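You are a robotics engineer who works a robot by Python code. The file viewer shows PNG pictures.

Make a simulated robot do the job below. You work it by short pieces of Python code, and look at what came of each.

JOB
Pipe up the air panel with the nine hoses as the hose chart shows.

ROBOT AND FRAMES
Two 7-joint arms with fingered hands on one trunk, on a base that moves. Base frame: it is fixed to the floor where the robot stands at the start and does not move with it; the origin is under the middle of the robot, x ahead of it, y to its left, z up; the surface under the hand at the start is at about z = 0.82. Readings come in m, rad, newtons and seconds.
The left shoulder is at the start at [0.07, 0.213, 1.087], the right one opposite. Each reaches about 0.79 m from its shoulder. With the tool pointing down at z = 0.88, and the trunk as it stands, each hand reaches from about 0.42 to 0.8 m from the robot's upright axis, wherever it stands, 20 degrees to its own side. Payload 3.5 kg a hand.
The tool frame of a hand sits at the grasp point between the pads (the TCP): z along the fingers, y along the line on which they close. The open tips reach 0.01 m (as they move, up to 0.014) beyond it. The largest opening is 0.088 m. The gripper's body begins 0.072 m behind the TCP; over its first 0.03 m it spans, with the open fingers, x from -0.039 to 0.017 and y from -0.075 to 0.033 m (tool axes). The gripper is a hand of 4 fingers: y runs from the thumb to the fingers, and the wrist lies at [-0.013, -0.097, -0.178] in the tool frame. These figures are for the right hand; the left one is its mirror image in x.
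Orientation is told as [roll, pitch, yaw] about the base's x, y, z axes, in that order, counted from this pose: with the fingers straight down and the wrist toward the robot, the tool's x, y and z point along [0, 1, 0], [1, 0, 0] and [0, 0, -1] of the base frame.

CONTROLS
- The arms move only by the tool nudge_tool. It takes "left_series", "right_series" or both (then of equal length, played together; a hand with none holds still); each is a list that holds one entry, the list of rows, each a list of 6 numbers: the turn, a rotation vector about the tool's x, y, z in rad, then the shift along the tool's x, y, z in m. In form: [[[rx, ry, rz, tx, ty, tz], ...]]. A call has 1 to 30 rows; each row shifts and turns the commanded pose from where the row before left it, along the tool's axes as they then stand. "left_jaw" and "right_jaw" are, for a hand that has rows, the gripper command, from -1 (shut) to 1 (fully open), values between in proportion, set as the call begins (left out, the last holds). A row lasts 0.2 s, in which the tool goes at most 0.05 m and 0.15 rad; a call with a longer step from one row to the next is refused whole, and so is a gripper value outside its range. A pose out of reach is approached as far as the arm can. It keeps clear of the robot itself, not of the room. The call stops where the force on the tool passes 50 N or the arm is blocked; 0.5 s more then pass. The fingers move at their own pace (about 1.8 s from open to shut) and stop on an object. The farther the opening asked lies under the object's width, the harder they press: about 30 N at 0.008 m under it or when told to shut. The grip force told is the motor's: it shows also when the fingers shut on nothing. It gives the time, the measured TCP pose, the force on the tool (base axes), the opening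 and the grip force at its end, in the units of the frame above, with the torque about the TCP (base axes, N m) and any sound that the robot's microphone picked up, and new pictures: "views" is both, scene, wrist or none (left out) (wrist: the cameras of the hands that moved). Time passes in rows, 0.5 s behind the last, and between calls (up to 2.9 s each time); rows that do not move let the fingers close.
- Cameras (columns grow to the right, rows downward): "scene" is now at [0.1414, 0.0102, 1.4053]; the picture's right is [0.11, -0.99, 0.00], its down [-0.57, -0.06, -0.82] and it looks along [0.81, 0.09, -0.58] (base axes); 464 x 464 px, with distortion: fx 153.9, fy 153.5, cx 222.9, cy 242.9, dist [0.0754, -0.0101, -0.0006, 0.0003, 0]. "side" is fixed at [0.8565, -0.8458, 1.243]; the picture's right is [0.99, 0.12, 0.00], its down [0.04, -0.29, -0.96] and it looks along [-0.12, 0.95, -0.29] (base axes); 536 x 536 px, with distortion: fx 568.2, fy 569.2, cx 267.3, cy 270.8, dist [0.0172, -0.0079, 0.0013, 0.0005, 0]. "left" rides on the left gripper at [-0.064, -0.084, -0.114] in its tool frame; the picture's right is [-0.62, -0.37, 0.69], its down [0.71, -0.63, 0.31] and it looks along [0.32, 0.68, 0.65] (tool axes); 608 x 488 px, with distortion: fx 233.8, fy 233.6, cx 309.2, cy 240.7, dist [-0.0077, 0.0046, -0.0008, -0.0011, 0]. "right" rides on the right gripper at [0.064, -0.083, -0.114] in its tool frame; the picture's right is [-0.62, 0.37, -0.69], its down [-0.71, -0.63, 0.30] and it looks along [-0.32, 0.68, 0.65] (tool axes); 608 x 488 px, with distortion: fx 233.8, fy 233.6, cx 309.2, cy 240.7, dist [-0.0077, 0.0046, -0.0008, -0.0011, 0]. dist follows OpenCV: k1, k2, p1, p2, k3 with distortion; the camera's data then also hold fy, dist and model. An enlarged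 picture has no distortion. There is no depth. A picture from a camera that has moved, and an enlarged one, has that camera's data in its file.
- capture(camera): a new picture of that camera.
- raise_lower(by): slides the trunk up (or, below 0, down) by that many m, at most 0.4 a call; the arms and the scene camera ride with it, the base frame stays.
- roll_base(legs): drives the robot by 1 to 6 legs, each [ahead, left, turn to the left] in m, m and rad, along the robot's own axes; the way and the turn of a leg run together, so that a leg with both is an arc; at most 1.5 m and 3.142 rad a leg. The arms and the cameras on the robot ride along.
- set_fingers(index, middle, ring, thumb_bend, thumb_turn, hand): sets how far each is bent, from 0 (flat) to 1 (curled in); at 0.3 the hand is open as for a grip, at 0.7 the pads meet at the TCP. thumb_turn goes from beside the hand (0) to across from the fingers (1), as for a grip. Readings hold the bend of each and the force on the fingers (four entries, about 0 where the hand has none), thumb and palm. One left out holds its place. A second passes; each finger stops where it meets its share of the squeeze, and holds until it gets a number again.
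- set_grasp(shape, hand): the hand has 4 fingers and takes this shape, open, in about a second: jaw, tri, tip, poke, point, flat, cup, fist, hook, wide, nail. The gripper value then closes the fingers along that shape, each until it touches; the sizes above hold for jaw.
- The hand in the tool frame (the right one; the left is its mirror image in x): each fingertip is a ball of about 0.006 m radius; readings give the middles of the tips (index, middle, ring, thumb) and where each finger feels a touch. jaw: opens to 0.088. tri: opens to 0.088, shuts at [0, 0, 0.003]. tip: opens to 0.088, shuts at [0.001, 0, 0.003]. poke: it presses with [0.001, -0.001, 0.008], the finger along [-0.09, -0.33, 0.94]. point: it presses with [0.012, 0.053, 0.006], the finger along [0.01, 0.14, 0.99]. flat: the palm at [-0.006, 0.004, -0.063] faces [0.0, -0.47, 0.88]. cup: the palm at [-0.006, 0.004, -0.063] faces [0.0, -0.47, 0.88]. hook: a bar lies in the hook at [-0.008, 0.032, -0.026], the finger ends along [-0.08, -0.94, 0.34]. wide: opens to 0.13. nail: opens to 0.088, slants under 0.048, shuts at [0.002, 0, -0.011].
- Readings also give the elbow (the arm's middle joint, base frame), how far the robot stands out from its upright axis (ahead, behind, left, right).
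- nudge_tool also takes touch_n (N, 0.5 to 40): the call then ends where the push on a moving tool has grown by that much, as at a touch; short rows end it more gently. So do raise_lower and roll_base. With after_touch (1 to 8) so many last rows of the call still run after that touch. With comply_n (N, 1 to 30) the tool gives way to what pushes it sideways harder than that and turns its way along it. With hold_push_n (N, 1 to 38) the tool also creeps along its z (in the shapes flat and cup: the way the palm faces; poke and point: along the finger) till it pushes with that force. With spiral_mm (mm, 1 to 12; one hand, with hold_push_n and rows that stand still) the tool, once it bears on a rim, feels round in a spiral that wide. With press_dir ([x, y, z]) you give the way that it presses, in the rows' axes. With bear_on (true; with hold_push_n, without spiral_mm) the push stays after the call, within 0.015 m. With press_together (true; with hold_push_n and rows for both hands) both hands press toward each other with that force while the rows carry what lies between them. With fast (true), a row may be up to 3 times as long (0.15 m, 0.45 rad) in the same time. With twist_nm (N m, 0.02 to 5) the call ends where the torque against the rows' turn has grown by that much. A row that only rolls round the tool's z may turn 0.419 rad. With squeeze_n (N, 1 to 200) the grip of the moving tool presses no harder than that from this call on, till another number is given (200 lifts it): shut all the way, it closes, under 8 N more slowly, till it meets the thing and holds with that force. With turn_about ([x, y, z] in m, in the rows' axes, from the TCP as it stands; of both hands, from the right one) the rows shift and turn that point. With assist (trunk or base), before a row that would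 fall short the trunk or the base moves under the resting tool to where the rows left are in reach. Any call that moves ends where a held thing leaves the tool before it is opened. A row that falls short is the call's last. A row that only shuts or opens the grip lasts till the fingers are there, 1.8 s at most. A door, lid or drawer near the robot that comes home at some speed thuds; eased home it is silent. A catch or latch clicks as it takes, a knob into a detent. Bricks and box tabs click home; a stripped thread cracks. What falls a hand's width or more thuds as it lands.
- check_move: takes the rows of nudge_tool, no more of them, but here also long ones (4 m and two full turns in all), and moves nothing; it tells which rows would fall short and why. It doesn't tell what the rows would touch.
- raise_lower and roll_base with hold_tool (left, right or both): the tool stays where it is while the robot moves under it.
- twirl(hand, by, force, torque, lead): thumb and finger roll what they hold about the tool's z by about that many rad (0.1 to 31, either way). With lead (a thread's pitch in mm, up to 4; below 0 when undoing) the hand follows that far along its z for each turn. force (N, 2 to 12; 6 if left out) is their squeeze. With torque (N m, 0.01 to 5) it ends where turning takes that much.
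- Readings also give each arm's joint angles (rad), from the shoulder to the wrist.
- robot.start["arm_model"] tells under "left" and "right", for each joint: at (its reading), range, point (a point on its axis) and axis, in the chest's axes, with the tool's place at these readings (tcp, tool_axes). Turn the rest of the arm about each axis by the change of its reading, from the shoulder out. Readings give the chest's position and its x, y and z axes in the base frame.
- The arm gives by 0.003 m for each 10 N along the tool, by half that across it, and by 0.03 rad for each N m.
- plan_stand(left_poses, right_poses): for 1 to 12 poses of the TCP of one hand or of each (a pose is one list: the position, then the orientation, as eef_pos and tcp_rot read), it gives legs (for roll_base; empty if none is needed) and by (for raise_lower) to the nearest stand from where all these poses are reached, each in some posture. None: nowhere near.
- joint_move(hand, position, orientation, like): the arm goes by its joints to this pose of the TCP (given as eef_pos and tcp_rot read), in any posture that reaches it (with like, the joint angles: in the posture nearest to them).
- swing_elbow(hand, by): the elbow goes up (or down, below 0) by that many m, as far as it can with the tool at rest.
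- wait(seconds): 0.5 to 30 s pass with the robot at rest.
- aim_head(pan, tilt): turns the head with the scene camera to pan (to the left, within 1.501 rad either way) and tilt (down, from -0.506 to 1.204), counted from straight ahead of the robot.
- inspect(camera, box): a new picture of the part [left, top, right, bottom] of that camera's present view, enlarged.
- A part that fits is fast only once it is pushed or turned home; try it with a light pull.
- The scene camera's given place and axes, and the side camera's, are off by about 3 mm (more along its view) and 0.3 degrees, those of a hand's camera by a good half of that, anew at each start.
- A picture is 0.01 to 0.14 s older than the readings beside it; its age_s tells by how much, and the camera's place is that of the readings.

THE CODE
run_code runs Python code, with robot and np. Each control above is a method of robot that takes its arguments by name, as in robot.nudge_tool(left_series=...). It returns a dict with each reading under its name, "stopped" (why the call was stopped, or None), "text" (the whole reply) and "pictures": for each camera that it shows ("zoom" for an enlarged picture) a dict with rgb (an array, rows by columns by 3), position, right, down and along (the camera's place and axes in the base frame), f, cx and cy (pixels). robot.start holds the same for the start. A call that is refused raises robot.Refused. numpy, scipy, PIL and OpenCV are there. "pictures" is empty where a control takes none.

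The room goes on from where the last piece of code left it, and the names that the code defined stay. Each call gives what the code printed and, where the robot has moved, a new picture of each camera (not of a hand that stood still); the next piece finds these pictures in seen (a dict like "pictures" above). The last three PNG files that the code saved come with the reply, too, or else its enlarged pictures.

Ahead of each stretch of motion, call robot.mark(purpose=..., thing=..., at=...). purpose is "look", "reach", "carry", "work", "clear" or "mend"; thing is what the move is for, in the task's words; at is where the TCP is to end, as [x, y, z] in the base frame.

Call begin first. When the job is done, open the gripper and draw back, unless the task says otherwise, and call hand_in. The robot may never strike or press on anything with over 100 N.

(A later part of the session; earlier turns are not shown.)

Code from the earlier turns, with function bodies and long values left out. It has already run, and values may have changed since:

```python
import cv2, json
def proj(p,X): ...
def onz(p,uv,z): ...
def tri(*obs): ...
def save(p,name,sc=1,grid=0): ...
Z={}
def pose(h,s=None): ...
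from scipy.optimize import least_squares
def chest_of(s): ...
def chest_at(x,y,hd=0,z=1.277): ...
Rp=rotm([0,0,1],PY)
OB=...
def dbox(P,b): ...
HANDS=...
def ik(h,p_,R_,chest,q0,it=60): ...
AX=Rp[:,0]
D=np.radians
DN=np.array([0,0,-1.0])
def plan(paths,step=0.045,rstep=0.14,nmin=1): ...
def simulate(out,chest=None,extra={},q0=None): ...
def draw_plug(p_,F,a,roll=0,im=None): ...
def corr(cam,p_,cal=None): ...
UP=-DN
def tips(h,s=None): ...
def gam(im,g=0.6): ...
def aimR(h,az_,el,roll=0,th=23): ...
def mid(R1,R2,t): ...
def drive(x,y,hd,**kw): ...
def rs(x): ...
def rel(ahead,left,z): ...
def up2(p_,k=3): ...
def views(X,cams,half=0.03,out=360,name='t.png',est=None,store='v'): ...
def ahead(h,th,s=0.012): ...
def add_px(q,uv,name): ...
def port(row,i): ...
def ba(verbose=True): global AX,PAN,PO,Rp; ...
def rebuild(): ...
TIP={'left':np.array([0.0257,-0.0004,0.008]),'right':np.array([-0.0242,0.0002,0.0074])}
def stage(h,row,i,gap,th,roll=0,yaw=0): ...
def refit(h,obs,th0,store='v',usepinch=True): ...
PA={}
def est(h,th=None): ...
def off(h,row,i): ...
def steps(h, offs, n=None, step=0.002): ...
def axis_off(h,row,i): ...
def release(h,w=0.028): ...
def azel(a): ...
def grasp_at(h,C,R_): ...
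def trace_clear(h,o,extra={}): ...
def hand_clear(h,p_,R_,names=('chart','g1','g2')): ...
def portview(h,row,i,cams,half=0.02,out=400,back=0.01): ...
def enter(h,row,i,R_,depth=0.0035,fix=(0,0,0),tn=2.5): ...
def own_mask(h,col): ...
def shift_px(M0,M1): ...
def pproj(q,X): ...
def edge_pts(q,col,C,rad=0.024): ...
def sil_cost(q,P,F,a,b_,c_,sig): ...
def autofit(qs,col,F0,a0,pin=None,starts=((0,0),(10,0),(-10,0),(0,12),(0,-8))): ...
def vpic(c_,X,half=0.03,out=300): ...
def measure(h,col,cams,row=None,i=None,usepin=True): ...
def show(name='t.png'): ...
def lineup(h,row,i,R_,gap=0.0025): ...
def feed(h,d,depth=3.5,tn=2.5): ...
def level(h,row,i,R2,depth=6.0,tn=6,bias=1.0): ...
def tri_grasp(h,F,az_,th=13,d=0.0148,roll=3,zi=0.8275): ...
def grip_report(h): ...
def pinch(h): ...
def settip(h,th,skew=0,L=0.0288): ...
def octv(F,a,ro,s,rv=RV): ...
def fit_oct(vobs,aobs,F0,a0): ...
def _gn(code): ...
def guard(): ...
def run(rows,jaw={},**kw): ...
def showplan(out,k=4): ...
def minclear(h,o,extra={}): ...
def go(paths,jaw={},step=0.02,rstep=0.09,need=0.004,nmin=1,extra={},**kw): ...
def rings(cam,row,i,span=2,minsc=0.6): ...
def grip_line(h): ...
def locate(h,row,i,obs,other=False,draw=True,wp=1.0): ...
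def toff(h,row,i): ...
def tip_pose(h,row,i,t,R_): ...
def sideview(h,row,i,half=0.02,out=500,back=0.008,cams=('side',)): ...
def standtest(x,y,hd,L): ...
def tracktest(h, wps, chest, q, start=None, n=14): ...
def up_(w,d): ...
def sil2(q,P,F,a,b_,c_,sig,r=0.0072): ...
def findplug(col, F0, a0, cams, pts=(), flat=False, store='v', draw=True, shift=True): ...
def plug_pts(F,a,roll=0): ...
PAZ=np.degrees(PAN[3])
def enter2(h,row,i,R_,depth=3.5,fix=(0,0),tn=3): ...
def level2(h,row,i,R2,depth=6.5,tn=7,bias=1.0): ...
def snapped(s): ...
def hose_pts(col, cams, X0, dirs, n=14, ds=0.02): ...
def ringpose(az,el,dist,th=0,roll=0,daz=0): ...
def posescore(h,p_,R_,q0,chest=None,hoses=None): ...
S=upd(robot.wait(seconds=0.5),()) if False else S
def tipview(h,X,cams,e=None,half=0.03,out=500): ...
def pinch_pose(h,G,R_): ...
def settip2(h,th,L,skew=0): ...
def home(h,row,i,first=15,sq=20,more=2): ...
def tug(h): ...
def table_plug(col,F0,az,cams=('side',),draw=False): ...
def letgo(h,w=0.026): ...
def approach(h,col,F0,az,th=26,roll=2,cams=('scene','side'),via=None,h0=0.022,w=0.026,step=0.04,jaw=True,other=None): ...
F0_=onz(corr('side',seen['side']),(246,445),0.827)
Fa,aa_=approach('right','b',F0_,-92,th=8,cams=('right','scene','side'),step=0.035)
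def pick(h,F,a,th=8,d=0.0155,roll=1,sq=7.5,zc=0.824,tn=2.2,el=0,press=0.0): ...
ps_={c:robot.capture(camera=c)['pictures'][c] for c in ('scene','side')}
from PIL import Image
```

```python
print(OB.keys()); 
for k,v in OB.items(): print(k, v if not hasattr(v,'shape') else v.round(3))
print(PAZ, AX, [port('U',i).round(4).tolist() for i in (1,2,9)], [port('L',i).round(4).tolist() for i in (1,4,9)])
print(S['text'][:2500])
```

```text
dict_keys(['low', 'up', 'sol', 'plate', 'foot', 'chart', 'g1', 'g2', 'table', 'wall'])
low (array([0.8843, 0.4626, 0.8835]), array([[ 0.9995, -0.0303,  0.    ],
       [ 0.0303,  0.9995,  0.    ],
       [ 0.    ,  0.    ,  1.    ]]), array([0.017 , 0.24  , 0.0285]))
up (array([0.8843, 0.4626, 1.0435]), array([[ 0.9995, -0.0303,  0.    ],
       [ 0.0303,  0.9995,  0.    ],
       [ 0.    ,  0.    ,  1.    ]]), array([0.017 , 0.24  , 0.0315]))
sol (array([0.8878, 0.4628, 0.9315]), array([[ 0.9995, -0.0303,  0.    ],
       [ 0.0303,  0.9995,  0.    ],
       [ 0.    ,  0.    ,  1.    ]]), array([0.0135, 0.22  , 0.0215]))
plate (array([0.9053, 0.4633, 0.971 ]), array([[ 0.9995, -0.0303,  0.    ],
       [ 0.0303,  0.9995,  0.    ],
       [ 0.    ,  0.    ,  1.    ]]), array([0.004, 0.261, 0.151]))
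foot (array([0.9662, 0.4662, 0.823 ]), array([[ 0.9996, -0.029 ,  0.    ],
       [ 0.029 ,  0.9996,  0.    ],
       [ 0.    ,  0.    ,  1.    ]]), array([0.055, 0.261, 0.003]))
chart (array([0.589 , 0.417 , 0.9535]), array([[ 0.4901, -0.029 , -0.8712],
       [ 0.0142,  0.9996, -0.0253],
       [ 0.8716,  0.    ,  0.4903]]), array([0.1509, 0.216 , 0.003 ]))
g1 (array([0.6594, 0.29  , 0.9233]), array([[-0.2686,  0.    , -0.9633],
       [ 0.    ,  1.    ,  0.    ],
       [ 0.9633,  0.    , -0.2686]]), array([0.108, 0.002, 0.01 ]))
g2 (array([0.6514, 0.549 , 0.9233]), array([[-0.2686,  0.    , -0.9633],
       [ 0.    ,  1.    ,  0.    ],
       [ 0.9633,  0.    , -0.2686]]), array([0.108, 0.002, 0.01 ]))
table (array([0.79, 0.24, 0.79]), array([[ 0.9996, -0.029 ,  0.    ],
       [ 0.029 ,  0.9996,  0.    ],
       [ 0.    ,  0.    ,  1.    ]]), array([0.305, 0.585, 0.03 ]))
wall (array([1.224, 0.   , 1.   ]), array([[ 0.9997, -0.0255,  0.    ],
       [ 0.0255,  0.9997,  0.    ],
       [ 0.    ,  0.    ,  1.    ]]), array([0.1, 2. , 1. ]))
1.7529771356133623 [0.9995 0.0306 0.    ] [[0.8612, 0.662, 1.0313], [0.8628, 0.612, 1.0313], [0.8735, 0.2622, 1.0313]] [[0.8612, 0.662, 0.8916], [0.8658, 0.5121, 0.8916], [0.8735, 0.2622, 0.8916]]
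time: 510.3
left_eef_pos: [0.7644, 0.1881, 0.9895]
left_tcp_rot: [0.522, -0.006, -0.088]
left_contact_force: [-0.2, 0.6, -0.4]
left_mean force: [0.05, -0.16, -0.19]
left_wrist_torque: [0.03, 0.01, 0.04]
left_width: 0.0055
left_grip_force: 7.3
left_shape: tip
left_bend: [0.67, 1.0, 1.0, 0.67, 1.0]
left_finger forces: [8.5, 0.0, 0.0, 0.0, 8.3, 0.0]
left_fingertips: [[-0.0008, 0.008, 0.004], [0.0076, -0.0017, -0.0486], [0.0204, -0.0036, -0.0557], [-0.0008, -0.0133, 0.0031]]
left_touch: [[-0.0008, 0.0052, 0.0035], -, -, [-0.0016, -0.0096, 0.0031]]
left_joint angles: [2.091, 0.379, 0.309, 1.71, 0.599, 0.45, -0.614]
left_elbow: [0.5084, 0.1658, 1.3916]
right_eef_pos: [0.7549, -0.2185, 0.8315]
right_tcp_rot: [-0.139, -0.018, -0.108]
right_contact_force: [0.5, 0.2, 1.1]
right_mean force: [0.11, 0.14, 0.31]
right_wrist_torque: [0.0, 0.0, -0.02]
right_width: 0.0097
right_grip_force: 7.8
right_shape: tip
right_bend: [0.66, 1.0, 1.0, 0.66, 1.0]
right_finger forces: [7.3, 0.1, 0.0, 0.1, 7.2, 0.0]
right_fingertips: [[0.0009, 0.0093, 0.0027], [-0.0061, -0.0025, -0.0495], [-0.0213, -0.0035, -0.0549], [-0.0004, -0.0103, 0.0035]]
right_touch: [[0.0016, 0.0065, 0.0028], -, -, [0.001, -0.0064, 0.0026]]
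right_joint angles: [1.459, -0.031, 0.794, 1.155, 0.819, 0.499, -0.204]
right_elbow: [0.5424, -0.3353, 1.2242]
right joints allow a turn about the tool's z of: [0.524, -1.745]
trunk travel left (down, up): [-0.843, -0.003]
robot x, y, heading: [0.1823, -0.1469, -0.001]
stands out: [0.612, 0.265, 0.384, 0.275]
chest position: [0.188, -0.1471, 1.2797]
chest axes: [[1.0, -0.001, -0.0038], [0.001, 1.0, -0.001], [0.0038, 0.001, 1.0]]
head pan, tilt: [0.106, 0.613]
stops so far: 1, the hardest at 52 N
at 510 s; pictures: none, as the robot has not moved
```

```python
for h in ('left','right'):
    F,a=est(h); print(h,F.round(4),azel(a),TIP[h].round(4),PA[h].round(3))
print(HANDS.round(3))
```

```text
left [0.7625 0.205  0.9907] (85.1, 21.9) [ 0.0289 -0.0034  0.0093] [0.99  0.    0.139]
right [ 0.7532 -0.233   0.8285] (-96.2, -0.0) [-0.0279 -0.0002  0.0069] [-0.99   0.     0.139]
[[-0.013 -0.05  -0.115  0.037]
 [-0.013 -0.072 -0.145  0.03 ]
 [ 0.069 -0.085 -0.116  0.017]
 [ 0.04  -0.07  -0.115  0.01 ]
 [-0.025  0.    -0.085  0.015]
 [ 0.005  0.    -0.085  0.015]
 [-0.027  0.03  -0.071  0.011]
 [ 0.009  0.03  -0.071  0.011]
 [-0.024  0.017 -0.034  0.008]
 [-0.023 -0.004 -0.042  0.008]
 [ 0.    -0.025 -0.055  0.014]
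 [ 0.007  0.04  -0.03   0.008]
 [-0.008  0.04  -0.03   0.008]]
at 510 s; pictures: none, as the robot has not moved
```

```python
tL=(rel(0.51,0.20,1.22),aimR('left',58,22,5,8)); tR=(rel(0.51,-0.15,1.22),aimR('right',-58,22,5,8))
pl_,Rl_=pose('left'); pr_,Rr_=pose('right')
paths={'left':[(pl_+[0,-0.012,0.012],Rl_),(np.array([0.745,0.12,1.12]),mid(Rl_,tL[1],0.4)),tL],
       'right':[(pr_+UP*0.03,Rr_),(np.array([0.735,-0.245,1.03]),mid(Rr_,tR[1],0.55)),tR]}
rows,out=plan(paths,step=0.035,rstep=0.10); simulate(out); showplan(out,3)
print('span',np.linalg.norm(out['left'][0]-out['right'][0],axis=1).round(3))
for h in out: trace_clear(h,out[h])
ch_=chest_at(0.29,0.53); qs_={}
for h in out:
    q=np.array(S[h+'_joint angles'])
    for p_,R_ in zip(*out[h]): q,e=ik(h,p_,R_,chest_of(S),q)
    qs_[h]=q
Ri_=aimR('left',PAZ,0,8,28)
gL=(port('U',2)-AX*0.037,Ri_)
tracktest('left',[(np.array([0.80,0.66,1.17]),aimR('left',15,0,8,28)),up_(gL,0.03),gL],ch_,qs_['left'])
for az_,th_ in ((-10,35),(-30,35),(0,28)):
    tracktest('right',[(np.array([0.78,0.52,1.26]),aimR('right',az_,0,8,th_))],ch_,qs_['right'])
```

```text
sim left n 14 err 0.0001 clear (0.0323, 'chart', 17) limit margin 0.14 q [ 2.83  0.46  0.5   2.2   0.61  0.15 -0.85]
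 sim right n 14 err 0.0001 clear (0.033, 'table', 28) limit margin 0.36 q [ 2.55  0.53  0.97  2.14  1.02  0.21 -0.78]
 arm-arm 0.172
   left 0 [0.7644 0.1881 0.9895] [29.9 -0.3 -5. ]
   left 3 [0.763  0.1611 1.0263] [29.8 -0.7 -7.6]
   left 6 [0.7519 0.1336 1.0916] [ 29.7  -1.6 -13.7]
   left 9 [0.7344 0.1019 1.1505] [ 29.7  -2.8 -21.5]
   left 12 [0.7045 0.0655 1.2035] [ 30.   -4.2 -30.8]
   left 14 [0.6925 0.0526 1.22  ] [ 30.1  -4.6 -33.9]
   right 0 [ 0.7549 -0.2185  0.8315] [-8.  -1.  -6.2]
   right 3 [ 0.7534 -0.2205  0.8984] [-10.4  -2.3  -1.5]
   right 6 [ 0.7402 -0.2382  0.9975] [-17.4  -4.5  11.3]
   right 9 [ 0.7234 -0.2596  1.0942] [-23.2  -5.2  21.7]
   right 12 [ 0.7008 -0.287   1.1889] [-28.4  -4.9  30.9]
   right 14 [ 0.6921 -0.2974  1.22  ] [-30.1  -4.6  33.9]
span [0.436 0.429 0.416 0.403 0.394 0.388 0.384 0.378 0.372 0.366 0.361 0.356 0.353 0.351 0.35 ]
left 32ch17 38ch17 49ch17 63ch17 79ch17 90ch27 102ch27 117ch27 133ch27 150ch27 168ch27 186ch27 205ch27 218ch27 225ch27
right 33ta28 44ta28 67ta28 100ta28 134ta28 167ta28 199ta28 231ta28 263ta28 295ta28 326ta28 357ta28 387ta28 400wa29 404wa29
   left [118pl29 e0 m0.15] [36up25 e0 m0.42] [24up25 e0 m0.64] [ 2.06  0.55  0.52  1.84 -0.17 -0.05 -1.96]
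   right [146pl28 e0 m0.35] [ 2.44  0.58  1.13  2.07  0.56  0.03 -1.47]
   right [146pl28 e0 m0.36] [ 2.53  0.38  1.15  2.08  0.82  0.18 -1.  ]
   right [146pl28 e0 m0.37] [ 2.37  0.62  1.13  1.93  0.47 -0.28 -1.63]
at 510 s; pictures: none, as the robot has not moved
```

```python
THING='blue hose DOOR OPEN - port 4'
robot.mark(purpose='carry',thing=THING,at=tR[0].tolist())
s=go(paths,step=0.035,rstep=0.10)
grip_report('left'); grip_report('right')
```

```text
t 514.3 stopped None base [0.1823, -0.1469, -0.001] chest z 1.2799
  left [0.6927, 0.0513, 1.2201] [ 30.1  -4.6 -34. ] F [-0.2, 0.1, -0.5] w 0.0055 g 7.5 ff [8.2, 0.0, 0.0, 0.1, 8.4, 0.1] q [2.848, 0.463, 0.506, 2.208, 0.616, 0.145, -0.841] clr (0.3095, 'chart', 16)
  right [0.6936, -0.2973, 1.2185] [-29.9  -4.2  33.7] F [-0.4, 0.1, -0.4] w 0.008 g 7.1 ff [6.6, 0.1, 0.0, 0.0, 6.7, 0.0] q [2.541, 0.529, 0.986, 2.142, 1.035, 0.201, -0.778] clr (0.5067, 'table', 0)
  > left_touch: [[-0.0008, 0.0055, 0.004], -, -, [-0.0009, -0.0092, 0.0036]]
  > right_touch: [[-0.0004, 0.0069, 0.0032], -, -, [0.0014, -0.0061, 0.0025]]
  > left joints allow a turn about the tool's z of: [2.443, -1.745]
  > right joints allow a turn about the tool's z of: [1.396, -2.269]
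  > stops so far: 1, the hardest at 52 N
  off plan mm [ 0.2 -1.3  0.1] deg 0.1
  off plan mm [ 1.5  0.1 -1.5] deg 0.5
 tips [[-0.8, 8.0, 4.0], [7.6, -1.7, -48.6], [-0.8, -13.3, 3.1]] touch [[-0.8, 5.5, 4.0], None, [-0.9, -9.2, 3.6]]
 tips [[-0.3, 10.9, 4.7], [-6.1, -2.5, -49.5], [1.4, -11.0, 2.6]] touch [[-0.4, 6.9, 3.2], None, [1.4, -6.1, 2.5]]
at 514 s; pictures: scene, right, left, side
```

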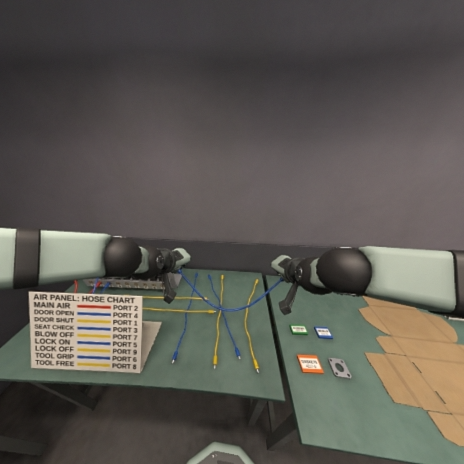

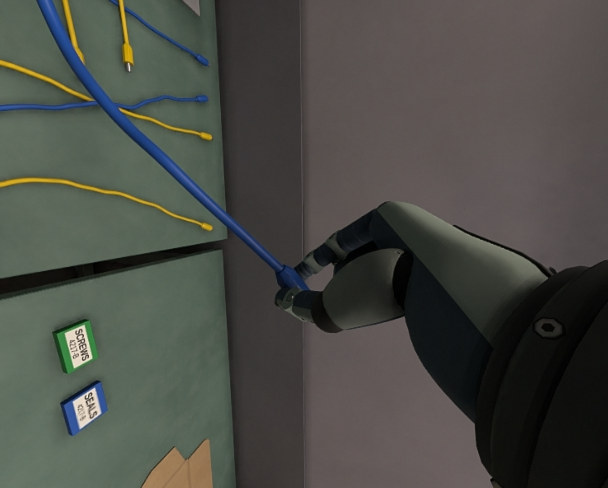

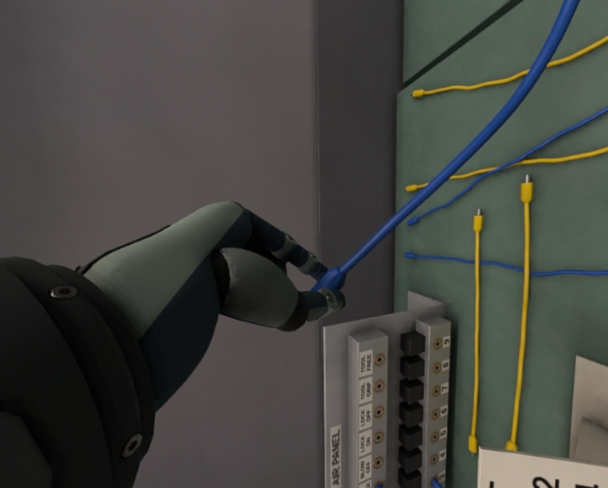

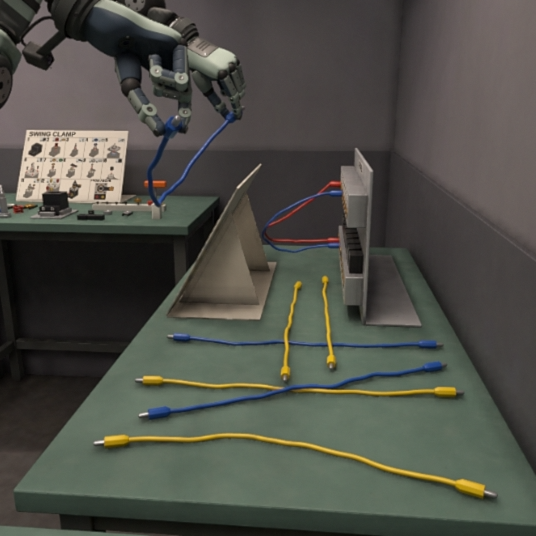

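```python
X_,*_=[tri((corr('side',seen['side']),(157,205)),(corr('scene',seen['scene']),(232,309)))]
print(X_)
robot.mark(purpose='carry',thing=THING,at=[0.80,0.73,1.22])
s=drive(0.29,0.53,0)
grip_report('left'); grip_report('right')
views(pinch('left'),['side','left'],half=0.035,out=400,name='a.png')
views(pinch('right'),['side','right'],half=0.035,out=400,name='b.png')
```

```text
(array([ 0.6276, -0.1397,  1.1145]), [0.003, 0.003])
t 518.5 stopped None base [0.293, 0.5255, 0.001] chest z 1.2783
  left [0.7967, 0.724, 1.2219] [ 30.1  -4.6 -34. ] F [-0.2, -0.8, -1.0] w 0.0055 g 7.4 ff [8.3, 0.1, 0.0, 0.0, 8.4, 0.1] q [2.847, 0.463, 0.504, 2.208, 0.616, 0.147, -0.843] clr (0.2607, 'chart', 16)
  right [0.7991, 0.3753, 1.2189] [-29.9  -4.3  33.6] F [-0.2, -0.4, 0.1] w 0.0102 g 7.2 ff [7.1, 0.0, 0.1, 0.1, 7.0, 0.1] q [2.543, 0.532, 0.986, 2.145, 1.035, 0.202, -0.778] clr (0.2466, 'chart', 16)
  > left_touch: [[-0.0005, 0.0056, 0.0047], -, -, [-0.0016, -0.0084, 0.0032]]
  > right_touch: [[0.0008, 0.0068, 0.0023], -, -, [-0.0003, -0.0073, 0.002]]
  > stops so far: 1, the hardest at 52 N
 tips [[-0.8, 8.0, 4.0], [7.6, -1.7, -48.6], [-0.8, -13.3, 3.1]] touch [[-0.5, 5.6, 4.7], None, [-1.6, -8.4, 3.2]]
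 tips [[1.0, 10.0, 3.0], [-6.1, -2.5, -49.5], [0.2, -11.5, 2.1]] touch [[0.8, 6.8, 2.3], None, [-0.3, -7.3, 2.0]]
at 519 s; pictures: scene, right, left, side, a.png, b.png
```

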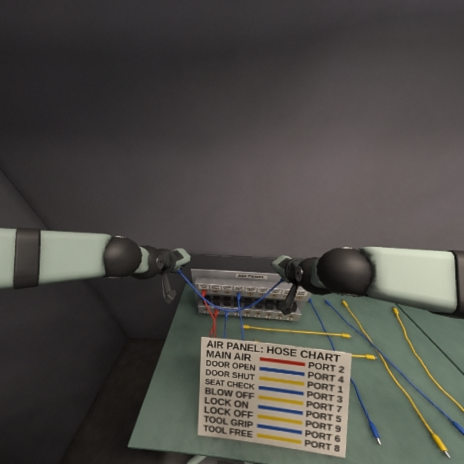

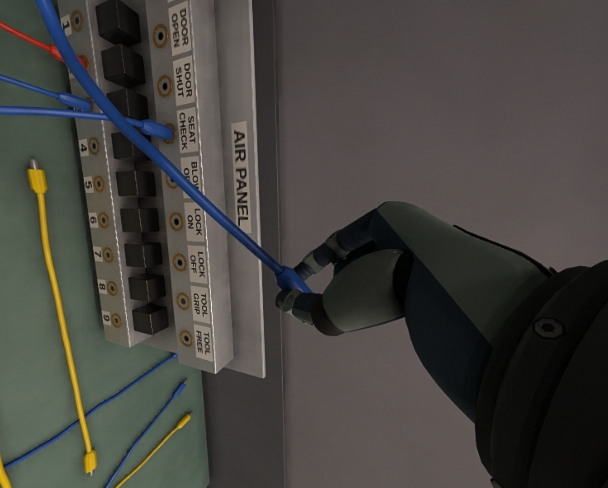

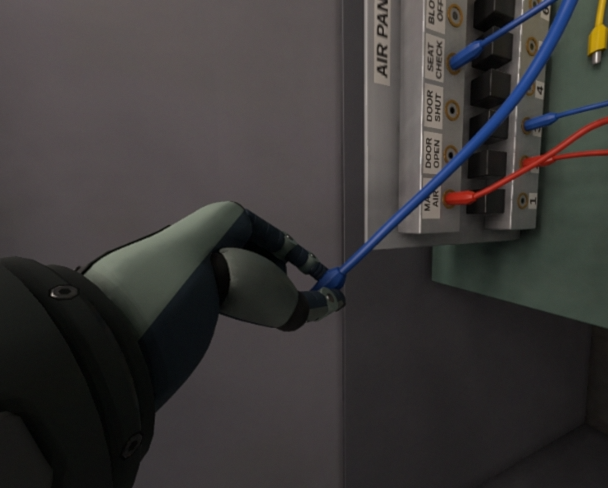

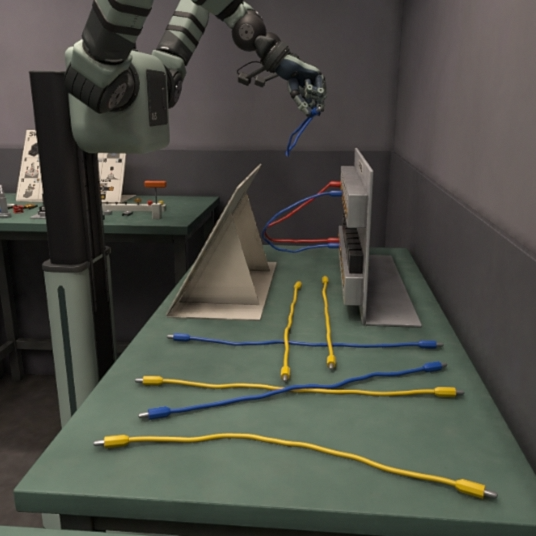

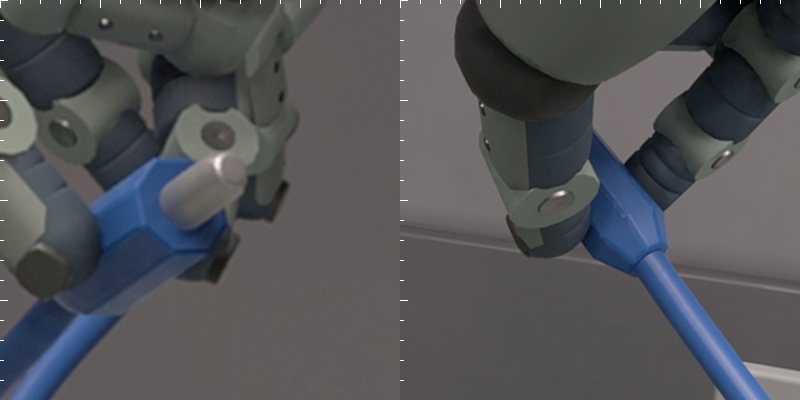

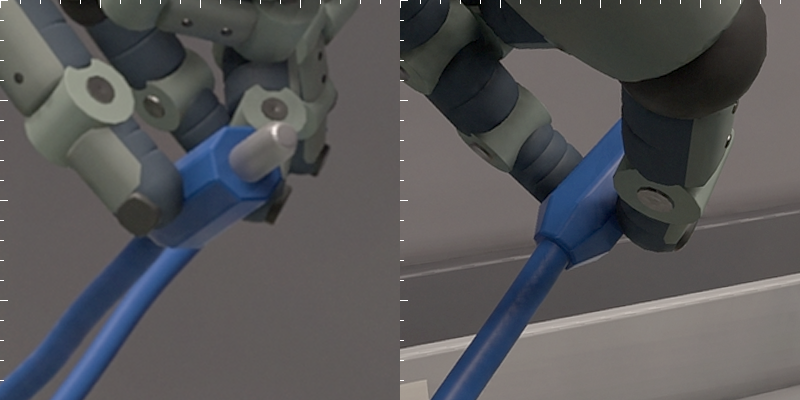

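```python
from scipy.optimize import minimize as _mz
def rod(A,ta,B,tb,Lg=0.10,L=0.415,n=20,T0=None,ka=1,kb=1,ha=None,hb=None):
    # hose from point A (leaving along ta) to B (arriving along -tb, i.e. tb also points from the plug into the hose); ha/hb: hinge axes (plug free to pitch)
    ds=L/n; A=np.array(A,float);B=np.array(B,float)
    if T0 is None:
        s_=np.linspace(0,1,n+1)[:,None]; P=(2*s_**3-3*s_**2+1)*A+(s_**3-2*s_**2+s_)*ta*0.5+(-2*s_**3+3*s_**2)*B-(s_**3-s_**2)*tb*0.5; T0=np.diff(P,axis=0)
    def ends(T):
        a_=ta if ha is None else T[0]-(T[0]@ha)*ha; b_=tb if hb is None else -T[-1]+(T[-1]@hb)*hb
        return a_/np.linalg.norm(a_),b_/np.linalg.norm(b_)
    def shape(x):
        T=x.reshape(n,3); T=T/np.linalg.norm(T,axis=1)[:,None]; a_,b_=ends(T); return T,a_,b_,A+a_*0.0145+np.vstack([[0,0,0],np.cumsum(T*ds,0)])
    def r(x):
        T,a_,b_,P=shape(x); k=np.sqrt(1/ds)
        return np.r_[(np.diff(T,axis=0)*k).ravel(),(T[0]-a_)*k*1.41,(T[-1]+b_)*k*1.41,(P[-1]-B-b_*0.0145)*3000,np.sqrt(2*ds*((P[1:,2]+P[:-1,2])/2+2)/Lg**3),(np.linalg.norm(x.reshape(n,3),axis=1)-1)*10]
    x=least_squares(r,(T0/np.linalg.norm(T0,axis=1)[:,None]).ravel(),max_nfev=120).x
    T,a_,b_,P=shape(x); return P,T,a_,b_
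qs=corr('side',seen['side']); im=seen['side']['rgb'].copy()
for Lg,c in ((0.09,(255,0,255)),(0.11,(0,255,0)),(0.14,(255,255,0))):
    P,T,_,_=rod(port('U',4)-AX*0.0155,-AX,port('L',3)-AX*0.0155,-AX,Lg)
    print(Lg,P[::4].round(3).tolist())
    for u in proj(qs,P): cv2.circle(im,tuple(np.round(u).astype(int)),0,c,-1)
Image.fromarray(im[160:290,240:380]).resize((840,780),Image.NEAREST).save('a.png')
```

```text
0.09 [[0.836, 0.511, 1.031], [0.763, 0.496, 0.998], [0.71, 0.481, 0.937], [0.699, 0.505, 0.863], [0.76, 0.552, 0.859], [0.834, 0.561, 0.892]]
0.11 [[0.836, 0.511, 1.031], [0.756, 0.501, 1.013], [0.692, 0.495, 0.962], [0.685, 0.521, 0.889], [0.755, 0.553, 0.871], [0.834, 0.561, 0.892]]
0.14 [[0.836, 0.511, 1.031], [0.754, 0.505, 1.023], [0.684, 0.507, 0.98], [0.681, 0.533, 0.907], [0.752, 0.556, 0.881], [0.834, 0.561, 0.892]]
at 519 s; pictures: a.png
```

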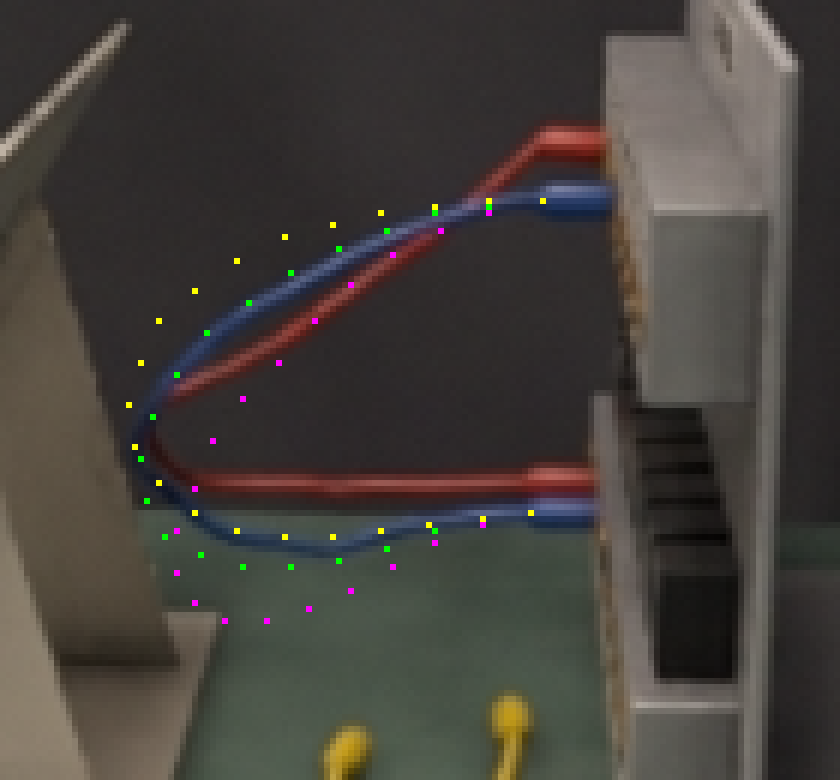

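```python
LG=0.115
def rodpath(out,k=3,T0=None,fixed={},verbose=True):
    # out: {hand:(P,Rs)}; fixed: {hand:(row,i)} for an end that sits in a port
    n=len(list(out.values())[0][0]); res=[]
    for j in list(range(0,n-1,k))+[n-1]:
        e=[]
        for h in ('left','right'):
            if h in fixed: e.append((port(*fixed[h])-AX*0.0155,-AX,None)); continue
            p_,R_=(out[h][0][j],out[h][1][j]) if h in out else pose(h)
            e.append((p_+R_@np.array([0,0,0.003]),-R_@np.array([0.9*(1 if h=='left' else -1),0,0.4]),R_[:,1],R_))
        P,T0,a_,b_=rod(e[0][0],e[0][1],e[1][0],e[1][1],LG,T0=T0,ha=e[0][2],hb=e[1][2])
        txt=''
        for h,v,ee in (('left',a_,e[0]),('right',b_,e[1])):
            if h in fixed: continue
            t=ee[3].T@-v; txt+=' %s az,el %s th %.0f'%(h[0],azel(-v),np.degrees(np.arctan2(t[2],t[0]*(1 if h=='left' else -1))))
        cl=min((dbox(P,b).min(),nm) for nm,b in OB.items())
        if verbose: print(j,txt,'mid',P[10].round(3),'xmin %.3f zmin %.3f'%(P[:,0].min(),P[:,2].min()),'clear %.3f %s'%cl)
        res.append(P)
    return res,T0
settip2('left',28,0.0295)
Ri_=aimR('left',PAZ,0,8,28); gL=tip_pose('left','U',2,(-8,0,-5),Ri_)
pl_,Rl_=pose('left'); pr_,Rr_=pose('right')
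for pe,az_,th_ in (((0.78,0.52,1.26),-20,40),((0.80,0.50,1.28),-30,45),((0.76,0.50,1.28),-30,45)):
    gR=(np.array(pe),aimR('right',az_,0,8,th_))
    paths={'left':[(np.array([0.80,0.665,1.14]),mid(Rl_,Ri_,0.65)),(gL[0]+[-0.012,0.005,0.035],Ri_),gL],'right':[gR]}
    rows,out=plan(paths,step=0.03,rstep=0.10); simulate(out); res,Tl=rodpath(out)
```

```text
sim left n 13 err 0.0000 clear (0.0252, 'up', 25) limit margin 0.13 q [ 2.06  0.57  0.52  1.85 -0.17 -0.05 -1.98]
 sim right n 13 err 0.0002 clear (0.1401, 'plate', 28) limit margin 0.35 q [ 2.49  0.45  1.15  2.13  0.71  0.24 -1.22]
 arm-arm 0.109
0  l az,el (62.1, 52.8) th -23 r az,el (-61.9, 51.9) th -22 mid [0.772 0.55  1.102] xmin 0.772 zmin 1.102 clear 0.096 up
3  l az,el (54.8, 62.2) th -33 r az,el (-61.8, 65.3) th -34 mid [0.774 0.549 1.077] xmin 0.774 zmin 1.076 clear 0.088 up
6  l az,el (51.3, 74.7) th -47 r az,el (-91.2, 81.3) th -50 mid [0.787 0.531 1.044] xmin 0.786 zmin 1.036 clear 0.072 up
9  l az,el (71.1, 81.6) th -58 r az,el (-168.0, 78.7) th -61 mid [0.802 0.495 1.03 ] xmin 0.790 zmin 0.998 clear 0.058 up
12  l az,el (12.4, 52.7) th -25 r az,el (-39.7, 66.2) th -28 mid [0.705 0.517 1.051] xmin 0.704 zmin 0.977 clear 0.047 chart
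13  l az,el (9.8, 44.9) th -17 r az,el (-35.6, 62.4) th -24 mid [0.695 0.53  1.056] xmin 0.694 zmin 0.977 clear 0.037 chart
 sim left n 13 err 0.0000 clear (0.0252, 'up', 25) limit margin 0.13 q [ 2.06  0.57  0.52  1.85 -0.17 -0.05 -1.98]
 sim right n 13 err 0.0001 clear (0.1401, 'plate', 28) limit margin 0.38 q [ 2.56  0.35  1.13  2.08  0.87  0.29 -1.06]
 arm-arm 0.127
0  l az,el (62.1, 52.8) th -23 r az,el (-61.9, 51.9) th -22 mid [0.772 0.55  1.102] xmin 0.772 zmin 1.102 clear 0.096 up
3  l az,el (54.4, 61.3) th -32 r az,el (-63.1, 64.2) th -32 mid [0.776 0.546 1.08 ] xmin 0.775 zmin 1.080 clear 0.088 up
6  l az,el (48.2, 72.5) th -45 r az,el (-84.8, 79.5) th -45 mid [0.79  0.525 1.053] xmin 0.786 zmin 1.043 clear 0.074 up
9  l az,el (65.1, 81.0) th -56 r az,el (-165.6, 80.2) th -55 mid [0.811 0.489 1.044] xmin 0.803 zmin 1.008 clear 0.055 up
12  l az,el (12.0, 51.6) th -24 r az,el (-71.7, 77.9) th -36 mid [0.747 0.489 1.063] xmin 0.741 zmin 0.983 clear 0.050 up
13  l az,el (8.3, 39.2) th -12 r az,el (-52.4, 69.7) th -26 mid [0.723 0.507 1.073] xmin 0.717 zmin 0.987 clear 0.048 up
 sim left n 13 err 0.0000 clear (0.0252, 'up', 25) limit margin 0.13 q [ 2.06  0.57  0.52  1.85 -0.17 -0.05 -1.98]
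 sim right n 13 err 0.0001 clear (0.1401, 'plate', 28) limit margin 0.29 q [ 2.63  0.35  1.18  2.22  0.94  0.28 -0.91]
 arm-arm 0.129
0  l az,el (62.1, 52.8) th -23 r az,el (-61.9, 51.9) th -22 mid [0.772 0.55  1.102] xmin 0.772 zmin 1.102 clear 0.096 up
3  l az,el (54.2, 60.8) th -32 r az,el (-63.3, 64.5) th -33 mid [0.772 0.546 1.08 ] xmin 0.772 zmin 1.080 clear 0.091 up
6  l az,el (46.4, 70.9) th -43 r az,el (-86.6, 79.8) th -46 mid [0.777 0.525 1.053] xmin 0.777 zmin 1.044 clear 0.077 up
9  l az,el (42.8, 76.1) th -50 r az,el (-156.1, 81.2) th -53 mid [0.779 0.489 1.044] xmin 0.774 zmin 1.008 clear 0.062 up
12  l az,el (9.6, 44.0) th -17 r az,el (-56.0, 71.7) th -29 mid [0.701 0.51  1.065] xmin 0.701 zmin 0.989 clear 0.041 chart
13  l az,el (7.8, 36.7) th -9 r az,el (-51.1, 68.6) th -25 mid [0.694 0.521 1.069] xmin 0.693 zmin 0.988 clear 0.034 chart
at 519 s; pictures: none, as the robot has not moved
```

```python
for h in ('left','right'):
    p_,R_=pose(h); settip2(h,5,0.0295); F0,a0=est(h)
    cams=[h]+(['side'] if h=='right' else [])+['scene']
    views(pinch(h),cams,half=0.035,out=400,name=None)
    # hose direction from the hand camera: the plug lies in the tool's xz plane
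    for th_ in (-20,-10,0,10):
        settip2(h,th_,0.0295); F,a=est(h); q=Z['v_'+h]
        im=draw_plug(q,F,a,im=gam(q['rgb'],0.7)); u=proj(q,np.array([F-a*0.03,F-a*0.06])); cv2.line(im,tuple(u[0].astype(int)),tuple(u[1].astype(int)),(255,255,0),1)
        Z['tmp%d'%th_]=im
    save(np.hstack([Z['tmp%d'%t] for t in (-20,-10,0,10)]),h+'.png')
```

```text
at 519 s; pictures: left.png, right.png
```

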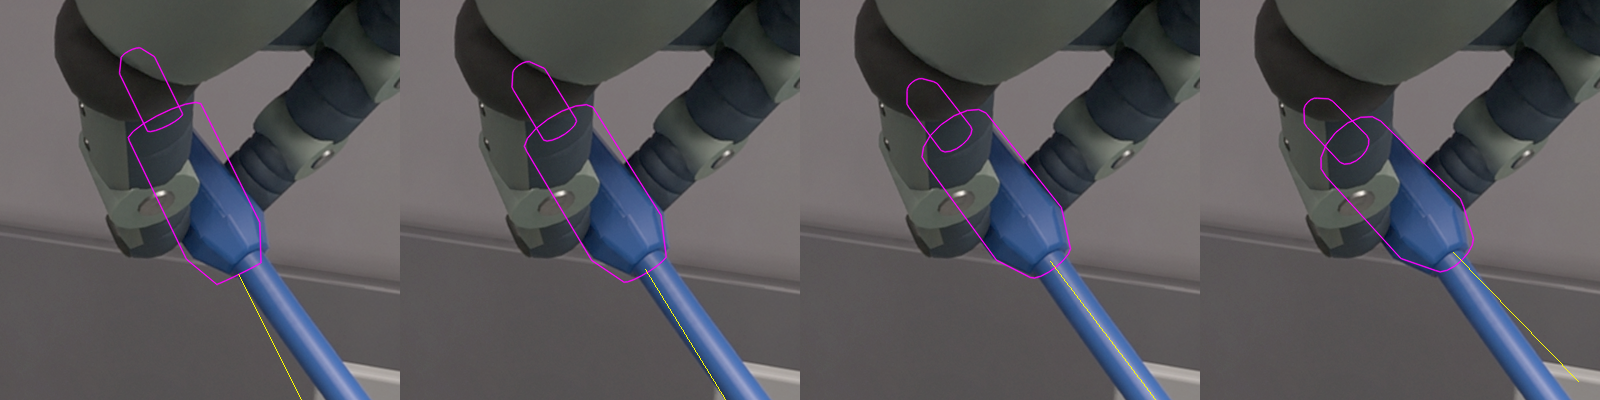

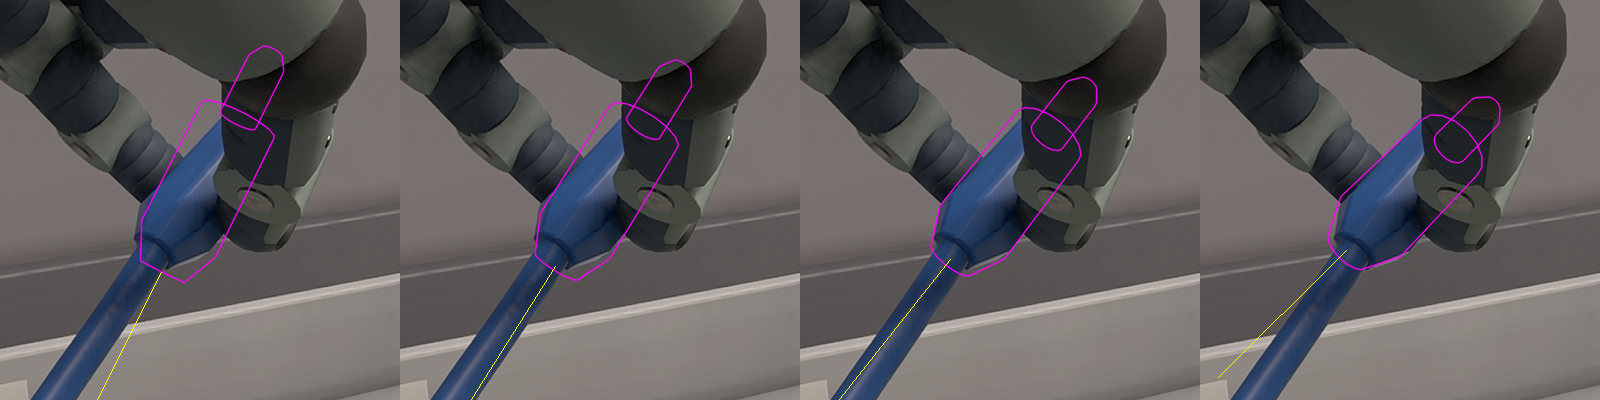

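```python
def rod2(E,T0=None,Lg=0.115,L=0.415,n=16,Mf=4.0):
    # E: two ends, each dict(G=pinch point, X=unit dir to the tip at th=0, Zt=tool z, th=present hinge angle (rad), free=bool)
    ds=L/n; k=np.sqrt(1/ds)
    def dirs(x): return [-(e['X']*np.cos(t)+e['Zt']*np.sin(t)) for e,t in zip(E,[x[-2] if E[0]['free'] else E[0]['th'],x[-1] if E[1]['free'] else E[1]['th']])]
    if T0 is None:
        ta,tb=dirs([E[0]['th'],E[1]['th']]); s_=np.linspace(0,1,n+1)[:,None]; P=(2*s_**3-3*s_**2+1)*E[0]['G']+(s_**3-2*s_**2+s_)*ta*0.5+(-2*s_**3+3*s_**2)*E[1]['G']-(s_**3-s_**2)*tb*0.5; T0=np.diff(P,axis=0); T0/=np.linalg.norm(T0,axis=1)[:,None]
    def en(x):
        T=x[:-2].reshape(n,3); nr=np.linalg.norm(T,axis=1); T=T/nr[:,None]; a_,b_=dirs(x); P=E[0]['G']+a_*0.0145+np.vstack([[0,0,0],np.cumsum(T*ds,0)]); return T,nr,a_,b_,P
    def r(x):
        T,nr,a_,b_,P=en(x); d=x[-2:]-[E[0]['th'],E[1]['th']]
        return np.r_[(np.diff(T,axis=0)*k).ravel(),(T[0]-a_)*k*1.41,(T[-1]+b_)*k*1.41,(P[-1]-E[1]['G']-b_*0.0145)*1500,np.sqrt(2*ds*((P[1:,2]+P[:-1,2])/2-0.6)/Lg**3),(nr-1)*10,d*np.sqrt(2*Mf/np.sqrt(d*d+0.01**2))]
    x=least_squares(r,np.r_[T0.ravel(),E[0]['th'],E[1]['th']],max_nfev=200).x; T,nr,a_,b_,P=en(x)
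    return P,T,x[-2:],(-a_,-b_),((T[0]-a_)*2/ds,(-T[-1]-b_)*2/ds)
def rodpath2(out,th0,k=2,T0=None,fixed={},Mf=4.0,verbose=True):
    n=len(list(out.values())[0][0]); res=[]; th=D(np.array(th0,float))
    for j in list(range(0,n-1,k))+[n-1]:
        E=[]
        for m,h in enumerate(('left','right')):
            if h in fixed: E.append(dict(G=port(*fixed[h])-AX*0.0155,X=AX,Zt=DN,th=0.0,free=False,Y=Rp[:,1])); continue
            p_,R_=(out[h][0][j],out[h][1][j]) if h in out else pose(h)
            E.append(dict(G=p_+R_@np.array([0,0,0.003]),X=R_[:,0]*(1 if h=='left' else -1),Zt=R_[:,2],th=th[m],free=True,Y=R_[:,1]))
        P,T0,th,A_,K_=rod2(E,T0,Mf=Mf); cl=min((dbox(P,b).min(),nm) for nm,b in OB.items())
        txt=' '.join('%s %s th %.0f ky %.0f kp %.0f|'%(h[0],azel(A_[m]),np.degrees(th[m]),K_[m]@E[m]['Y'],K_[m]@np.cross(E[m]['Y'],A_[m])) for m,h in enumerate(('left','right')) if h not in fixed)
        if verbose is True or (verbose=='last' and j==n-1): print(j,txt,'mid',P[8].round(3),'xmin %.3f zmin %.3f'%(P[:,0].min(),P[:,2].min()),'clear %.3f %s'%cl)
        res.append(P)
    return res,T0,np.degrees(th)
o0={h:(np.array([pose(h)[0]]*2),np.array([pose(h)[1]]*2)) for h in ('left','right')}
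for Mf in (2,3,4,6,8): print(Mf,end=' '); rodpath2(o0,(8,8),Mf=Mf,verbose='last')
```

```text
2 1 l (61.4, 49.3) th -19 ky 3 kp -1| r (-61.2, 48.3) th -19 ky 3 kp 1| mid [0.768 0.55  1.102] xmin 0.768 zmin 1.102 clear 0.100 up
3 1 l (61.0, 47.1) th -17 ky 3 kp -2| r (-60.9, 46.2) th -16 ky 3 kp 2| mid [0.766 0.55  1.102] xmin 0.766 zmin 1.102 clear 0.102 up
4 1 l (60.6, 44.8) th -15 ky 3 kp -3| r (-60.5, 43.9) th -14 ky 3 kp 3| mid [0.763 0.55  1.102] xmin 0.763 zmin 1.102 clear 0.103 chart
6 1 l (59.9, 39.8) th -10 ky 2 kp -4| r (-59.9, 39.0) th -9 ky 2 kp 4| mid [0.758 0.55  1.103] xmin 0.758 zmin 1.103 clear 0.098 chart
8 1 l (59.1, 34.2) th -4 ky 1 kp -6| r (-59.2, 33.4) th -4 ky 1 kp 6| mid [0.751 0.55  1.104] xmin 0.751 zmin 1.104 clear 0.092 chart
at 519 s; pictures: none, as the robot has not moved
```

```python
rod2.__defaults__=(None,0.125,0.415,16,4.0)
settip2('left',28,0.0295); gL=tip_pose('left','U',2,(-8,0,-5),Ri_)
for pe,az_,th_ in (((0.78,0.52,1.26),-20,40),((0.76,0.52,1.31),-20,45),((0.72,0.50,1.32),-30,50),((0.80,0.48,1.32),-30,45),((0.82,0.52,1.30),-15,35)):
    gR=(np.array(pe),aimR('right',az_,0,8,th_))
    paths={'left':[(np.array([0.815,0.675,1.13]),mid(Rl_,Ri_,0.6)),(gL[0]+[-0.008,0.005,0.03],Ri_),gL],'right':[(pr_*0.5+gR[0]*0.5+[0,-0.02,0.02],mid(Rr_,gR[1],0.5)),gR]}
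    rows,out=plan(paths,step=0.03,rstep=0.10); print(pe,az_,th_); simulate(out); res,Tl,th_e=rodpath2(out,(0,0),k=3,Mf=8)
```

```text
(0.78, 0.52, 1.26) -20 40
 sim left n 13 err 0.0000 clear (0.0252, 'up', 25) limit margin 0.13 q [ 2.06  0.56  0.51  1.85 -0.18 -0.05 -1.97]
 sim right n 13 err 0.0001 clear (0.1401, 'plate', 28) limit margin 0.35 q [ 2.49  0.45  1.15  2.13  0.71  0.24 -1.22]
 arm-arm 0.132
0 l (58.7, 30.4) th -0 ky -0 kp -6| r (-58.9, 30.2) th -0 ky -0 kp 6| mid [0.743 0.55  1.107] xmin 0.743 zmin 1.107 clear 0.084 chart
3 l (48.2, 30.1) th -1 ky 0 kp -6| r (-54.0, 37.2) th -6 ky -2 kp 7| mid [0.735 0.54  1.097] xmin 0.735 zmin 1.095 clear 0.074 chart
6 l (32.4, 29.6) th -1 ky 1 kp -5| r (-45.7, 40.2) th -6 ky -5 kp 7| mid [0.715 0.526 1.084] xmin 0.715 zmin 1.069 clear 0.052 chart
9 l (16.7, 29.3) th -1 ky 1 kp -5| r (-37.2, 43.2) th -7 ky -8 kp 4| mid [0.686 0.517 1.073] xmin 0.686 zmin 1.036 clear 0.025 chart
12 l (6.3, 29.2) th -2 ky 2 kp -1| r (-29.4, 45.7) th -7 ky -6 kp 1| mid [0.667 0.545 1.075] xmin 0.667 zmin 1.002 clear 0.009 chart
13 l (6.3, 29.3) th -2 ky 2 kp 1| r (-28.4, 46.1) th -7 ky -5 kp 1| mid [0.67  0.551 1.073] xmin 0.670 zmin 0.994 clear 0.012 chart
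(0.76, 0.52, 1.31) -20 45
 sim left n 13 err 0.0000 clear (0.0252, 'up', 25) limit margin 0.13 q [ 2.06  0.56  0.51  1.85 -0.18 -0.05 -1.97]
 sim right n 13 err 0.0001 clear (0.1401, 'plate', 28) limit margin 0.32 q [ 2.63  0.44  1.21  2.15  0.8   0.18 -1.16]
 arm-arm 0.170
0 l (58.7, 30.4) th -0 ky -0 kp -6| r (-58.9, 30.2) th -0 ky -0 kp 6| mid [0.743 0.55  1.107] xmin 0.743 zmin 1.107 clear 0.084 chart
3 l (48.1, 30.1) th -1 ky 1 kp -6| r (-54.3, 37.6) th -5 ky -2 kp 7| mid [0.733 0.538 1.102] xmin 0.733 zmin 1.099 clear 0.074 chart
6 l (32.4, 29.5) th -1 ky 2 kp -4| r (-46.5, 41.9) th -6 ky -4 kp 7| mid [0.712 0.523 1.101] xmin 0.712 zmin 1.081 clear 0.052 chart
9 l (16.7, 29.0) th -1 ky 3 kp -2| r (-38.4, 46.2) th -6 ky -6 kp 4| mid [0.683 0.519 1.107] xmin 0.683 zmin 1.054 clear 0.023 chart
12 l (6.2, 28.7) th -1 ky 4 kp 5| r (-30.8, 50.0) th -6 ky -4 kp 3| mid [0.675 0.551 1.111] xmin 0.675 zmin 1.015 clear 0.015 chart
13 l (6.1, 28.5) th -1 ky 4 kp 7| r (-29.9, 50.7) th -6 ky -3 kp 4| mid [0.68  0.556 1.108] xmin 0.680 zmin 1.006 clear 0.020 chart
(0.72, 0.5, 1.32) -30 50
 sim left n 13 err 0.0000 clear (0.0252, 'up', 25) limit margin 0.13 q [ 2.06  0.56  0.51  1.85 -0.18 -0.05 -1.97]
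 sim right n 13 err 0.0001 clear (0.1401, 'plate', 28) limit margin 0.16 q [ 2.81  0.32  1.27  2.29  1.03  0.18 -0.79]
 arm-arm 0.187
0 l (58.7, 30.4) th -0 ky -0 kp -6| r (-58.9, 30.2) th -0 ky -0 kp 6| mid [0.743 0.55  1.107] xmin 0.743 zmin 1.107 clear 0.084 chart
3 l (48.1, 30.1) th -1 ky 0 kp -5| r (-55.5, 34.4) th -1 ky -2 kp 7| mid [0.728 0.538 1.106] xmin 0.728 zmin 1.102 clear 0.070 chart
6 l (32.4, 29.4) th -1 ky 2 kp -3| r (-50.4, 40.3) th -2 ky -3 kp 7| mid [0.704 0.525 1.108] xmin 0.703 zmin 1.085 clear 0.047 chart
9 l (16.7, 28.9) th -1 ky 3 kp -0| r (-45.4, 45.9) th -2 ky -5 kp 5| mid [0.674 0.523 1.113] xmin 0.674 zmin 1.058 clear 0.019 chart
12 l (6.1, 28.4) th -1 ky 5 kp 7| r (-40.8, 50.9) th -2 ky -3 kp 5| mid [0.669 0.548 1.114] xmin 0.668 zmin 1.018 clear 0.013 chart
13 l (6.0, 28.0) th -0 ky 5 kp 9| r (-40.3, 51.9) th -3 ky -2 kp 6| mid [0.674 0.552 1.112] xmin 0.673 zmin 1.009 clear 0.018 chart
(0.8, 0.48, 1.32) -30 45
 sim left n 13 err 0.0000 clear (0.0252, 'up', 25) limit margin 0.13 q [ 2.06  0.56  0.51  1.85 -0.18 -0.05 -1.97]
 sim right n 13 err 0.0002 clear (0.1401, 'plate', 28) limit margin 0.32 q [ 2.63  0.43  1.14  2.04  0.87  0.17 -1.14]
 arm-arm 0.189
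0 l (58.7, 30.4) th -0 ky -0 kp -6| r (-58.9, 30.2) th -0 ky -0 kp 6| mid [0.743 0.55  1.107] xmin 0.743 zmin 1.107 clear 0.084 chart
3 l (48.1, 30.0) th -1 ky 1 kp -5| r (-55.3, 33.4) th -1 ky -2 kp 7| mid [0.737 0.535 1.108] xmin 0.737 zmin 1.104 clear 0.078 chart
6 l (32.4, 29.4) th -1 ky 4 kp -3| r (-49.9, 38.0) th -2 ky -4 kp 7| mid [0.725 0.515 1.112] xmin 0.725 zmin 1.088 clear 0.065 chart
9 l (16.7, 28.9) th -1 ky 6 kp -0| r (-44.4, 42.4) th -2 ky -6 kp 6| mid [0.708 0.503 1.119] xmin 0.706 zmin 1.061 clear 0.046 chart
12 l (6.1, 28.4) th -1 ky 8 kp 7| r (-39.3, 46.3) th -2 ky -5 kp 4| mid [0.706 0.526 1.126] xmin 0.703 zmin 1.019 clear 0.042 chart
13 l (6.0, 28.0) th -0 ky 8 kp 9| r (-38.7, 47.0) th -3 ky -4 kp 5| mid [0.711 0.531 1.124] xmin 0.708 zmin 1.011 clear 0.047 chart
(0.82, 0.52, 1.3) -15 35
 sim left n 13 err 0.0000 clear (0.0252, 'up', 25) limit margin 0.13 q [ 2.06  0.56  0.51  1.85 -0.18 -0.05 -1.97]
 sim right n 13 err 0.0001 clear (0.1401, 'plate', 28) limit margin 0.38 q [ 2.46  0.48  1.15  1.85  0.62 -0.07 -1.44]
 arm-arm 0.162
0 l (58.7, 30.4) th -0 ky -0 kp -6| r (-58.9, 30.2) th -0 ky -0 kp 6| mid [0.743 0.55  1.107] xmin 0.743 zmin 1.107 clear 0.084 chart
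3 l (48.1, 30.1) th -1 ky 1 kp -6| r (-52.9, 37.3) th -7 ky -2 kp 7| mid [0.738 0.537 1.101] xmin 0.738 zmin 1.098 clear 0.078 chart
6 l (32.4, 29.5) th -1 ky 2 kp -4| r (-42.9, 39.0) th -7 ky -4 kp 7| mid [0.724 0.519 1.1  ] xmin 0.723 zmin 1.080 clear 0.062 chart
9 l (16.7, 29.1) th -1 ky 4 kp -2| r (-32.7, 40.7) th -8 ky -7 kp 5| mid [0.704 0.509 1.109] xmin 0.701 zmin 1.054 clear 0.039 chart
12 l (6.2, 28.7) th -1 ky 5 kp 5| r (-23.5, 42.2) th -8 ky -5 kp 3| mid [0.697 0.54  1.118] xmin 0.693 zmin 1.016 clear 0.033 chart
13 l (6.1, 28.5) th -1 ky 5 kp 7| r (-22.4, 42.5) th -8 ky -4 kp 3| mid [0.702 0.547 1.116] xmin 0.698 zmin 1.007 clear 0.037 chart
at 519 s; pictures: none, as the robot has not moved
```

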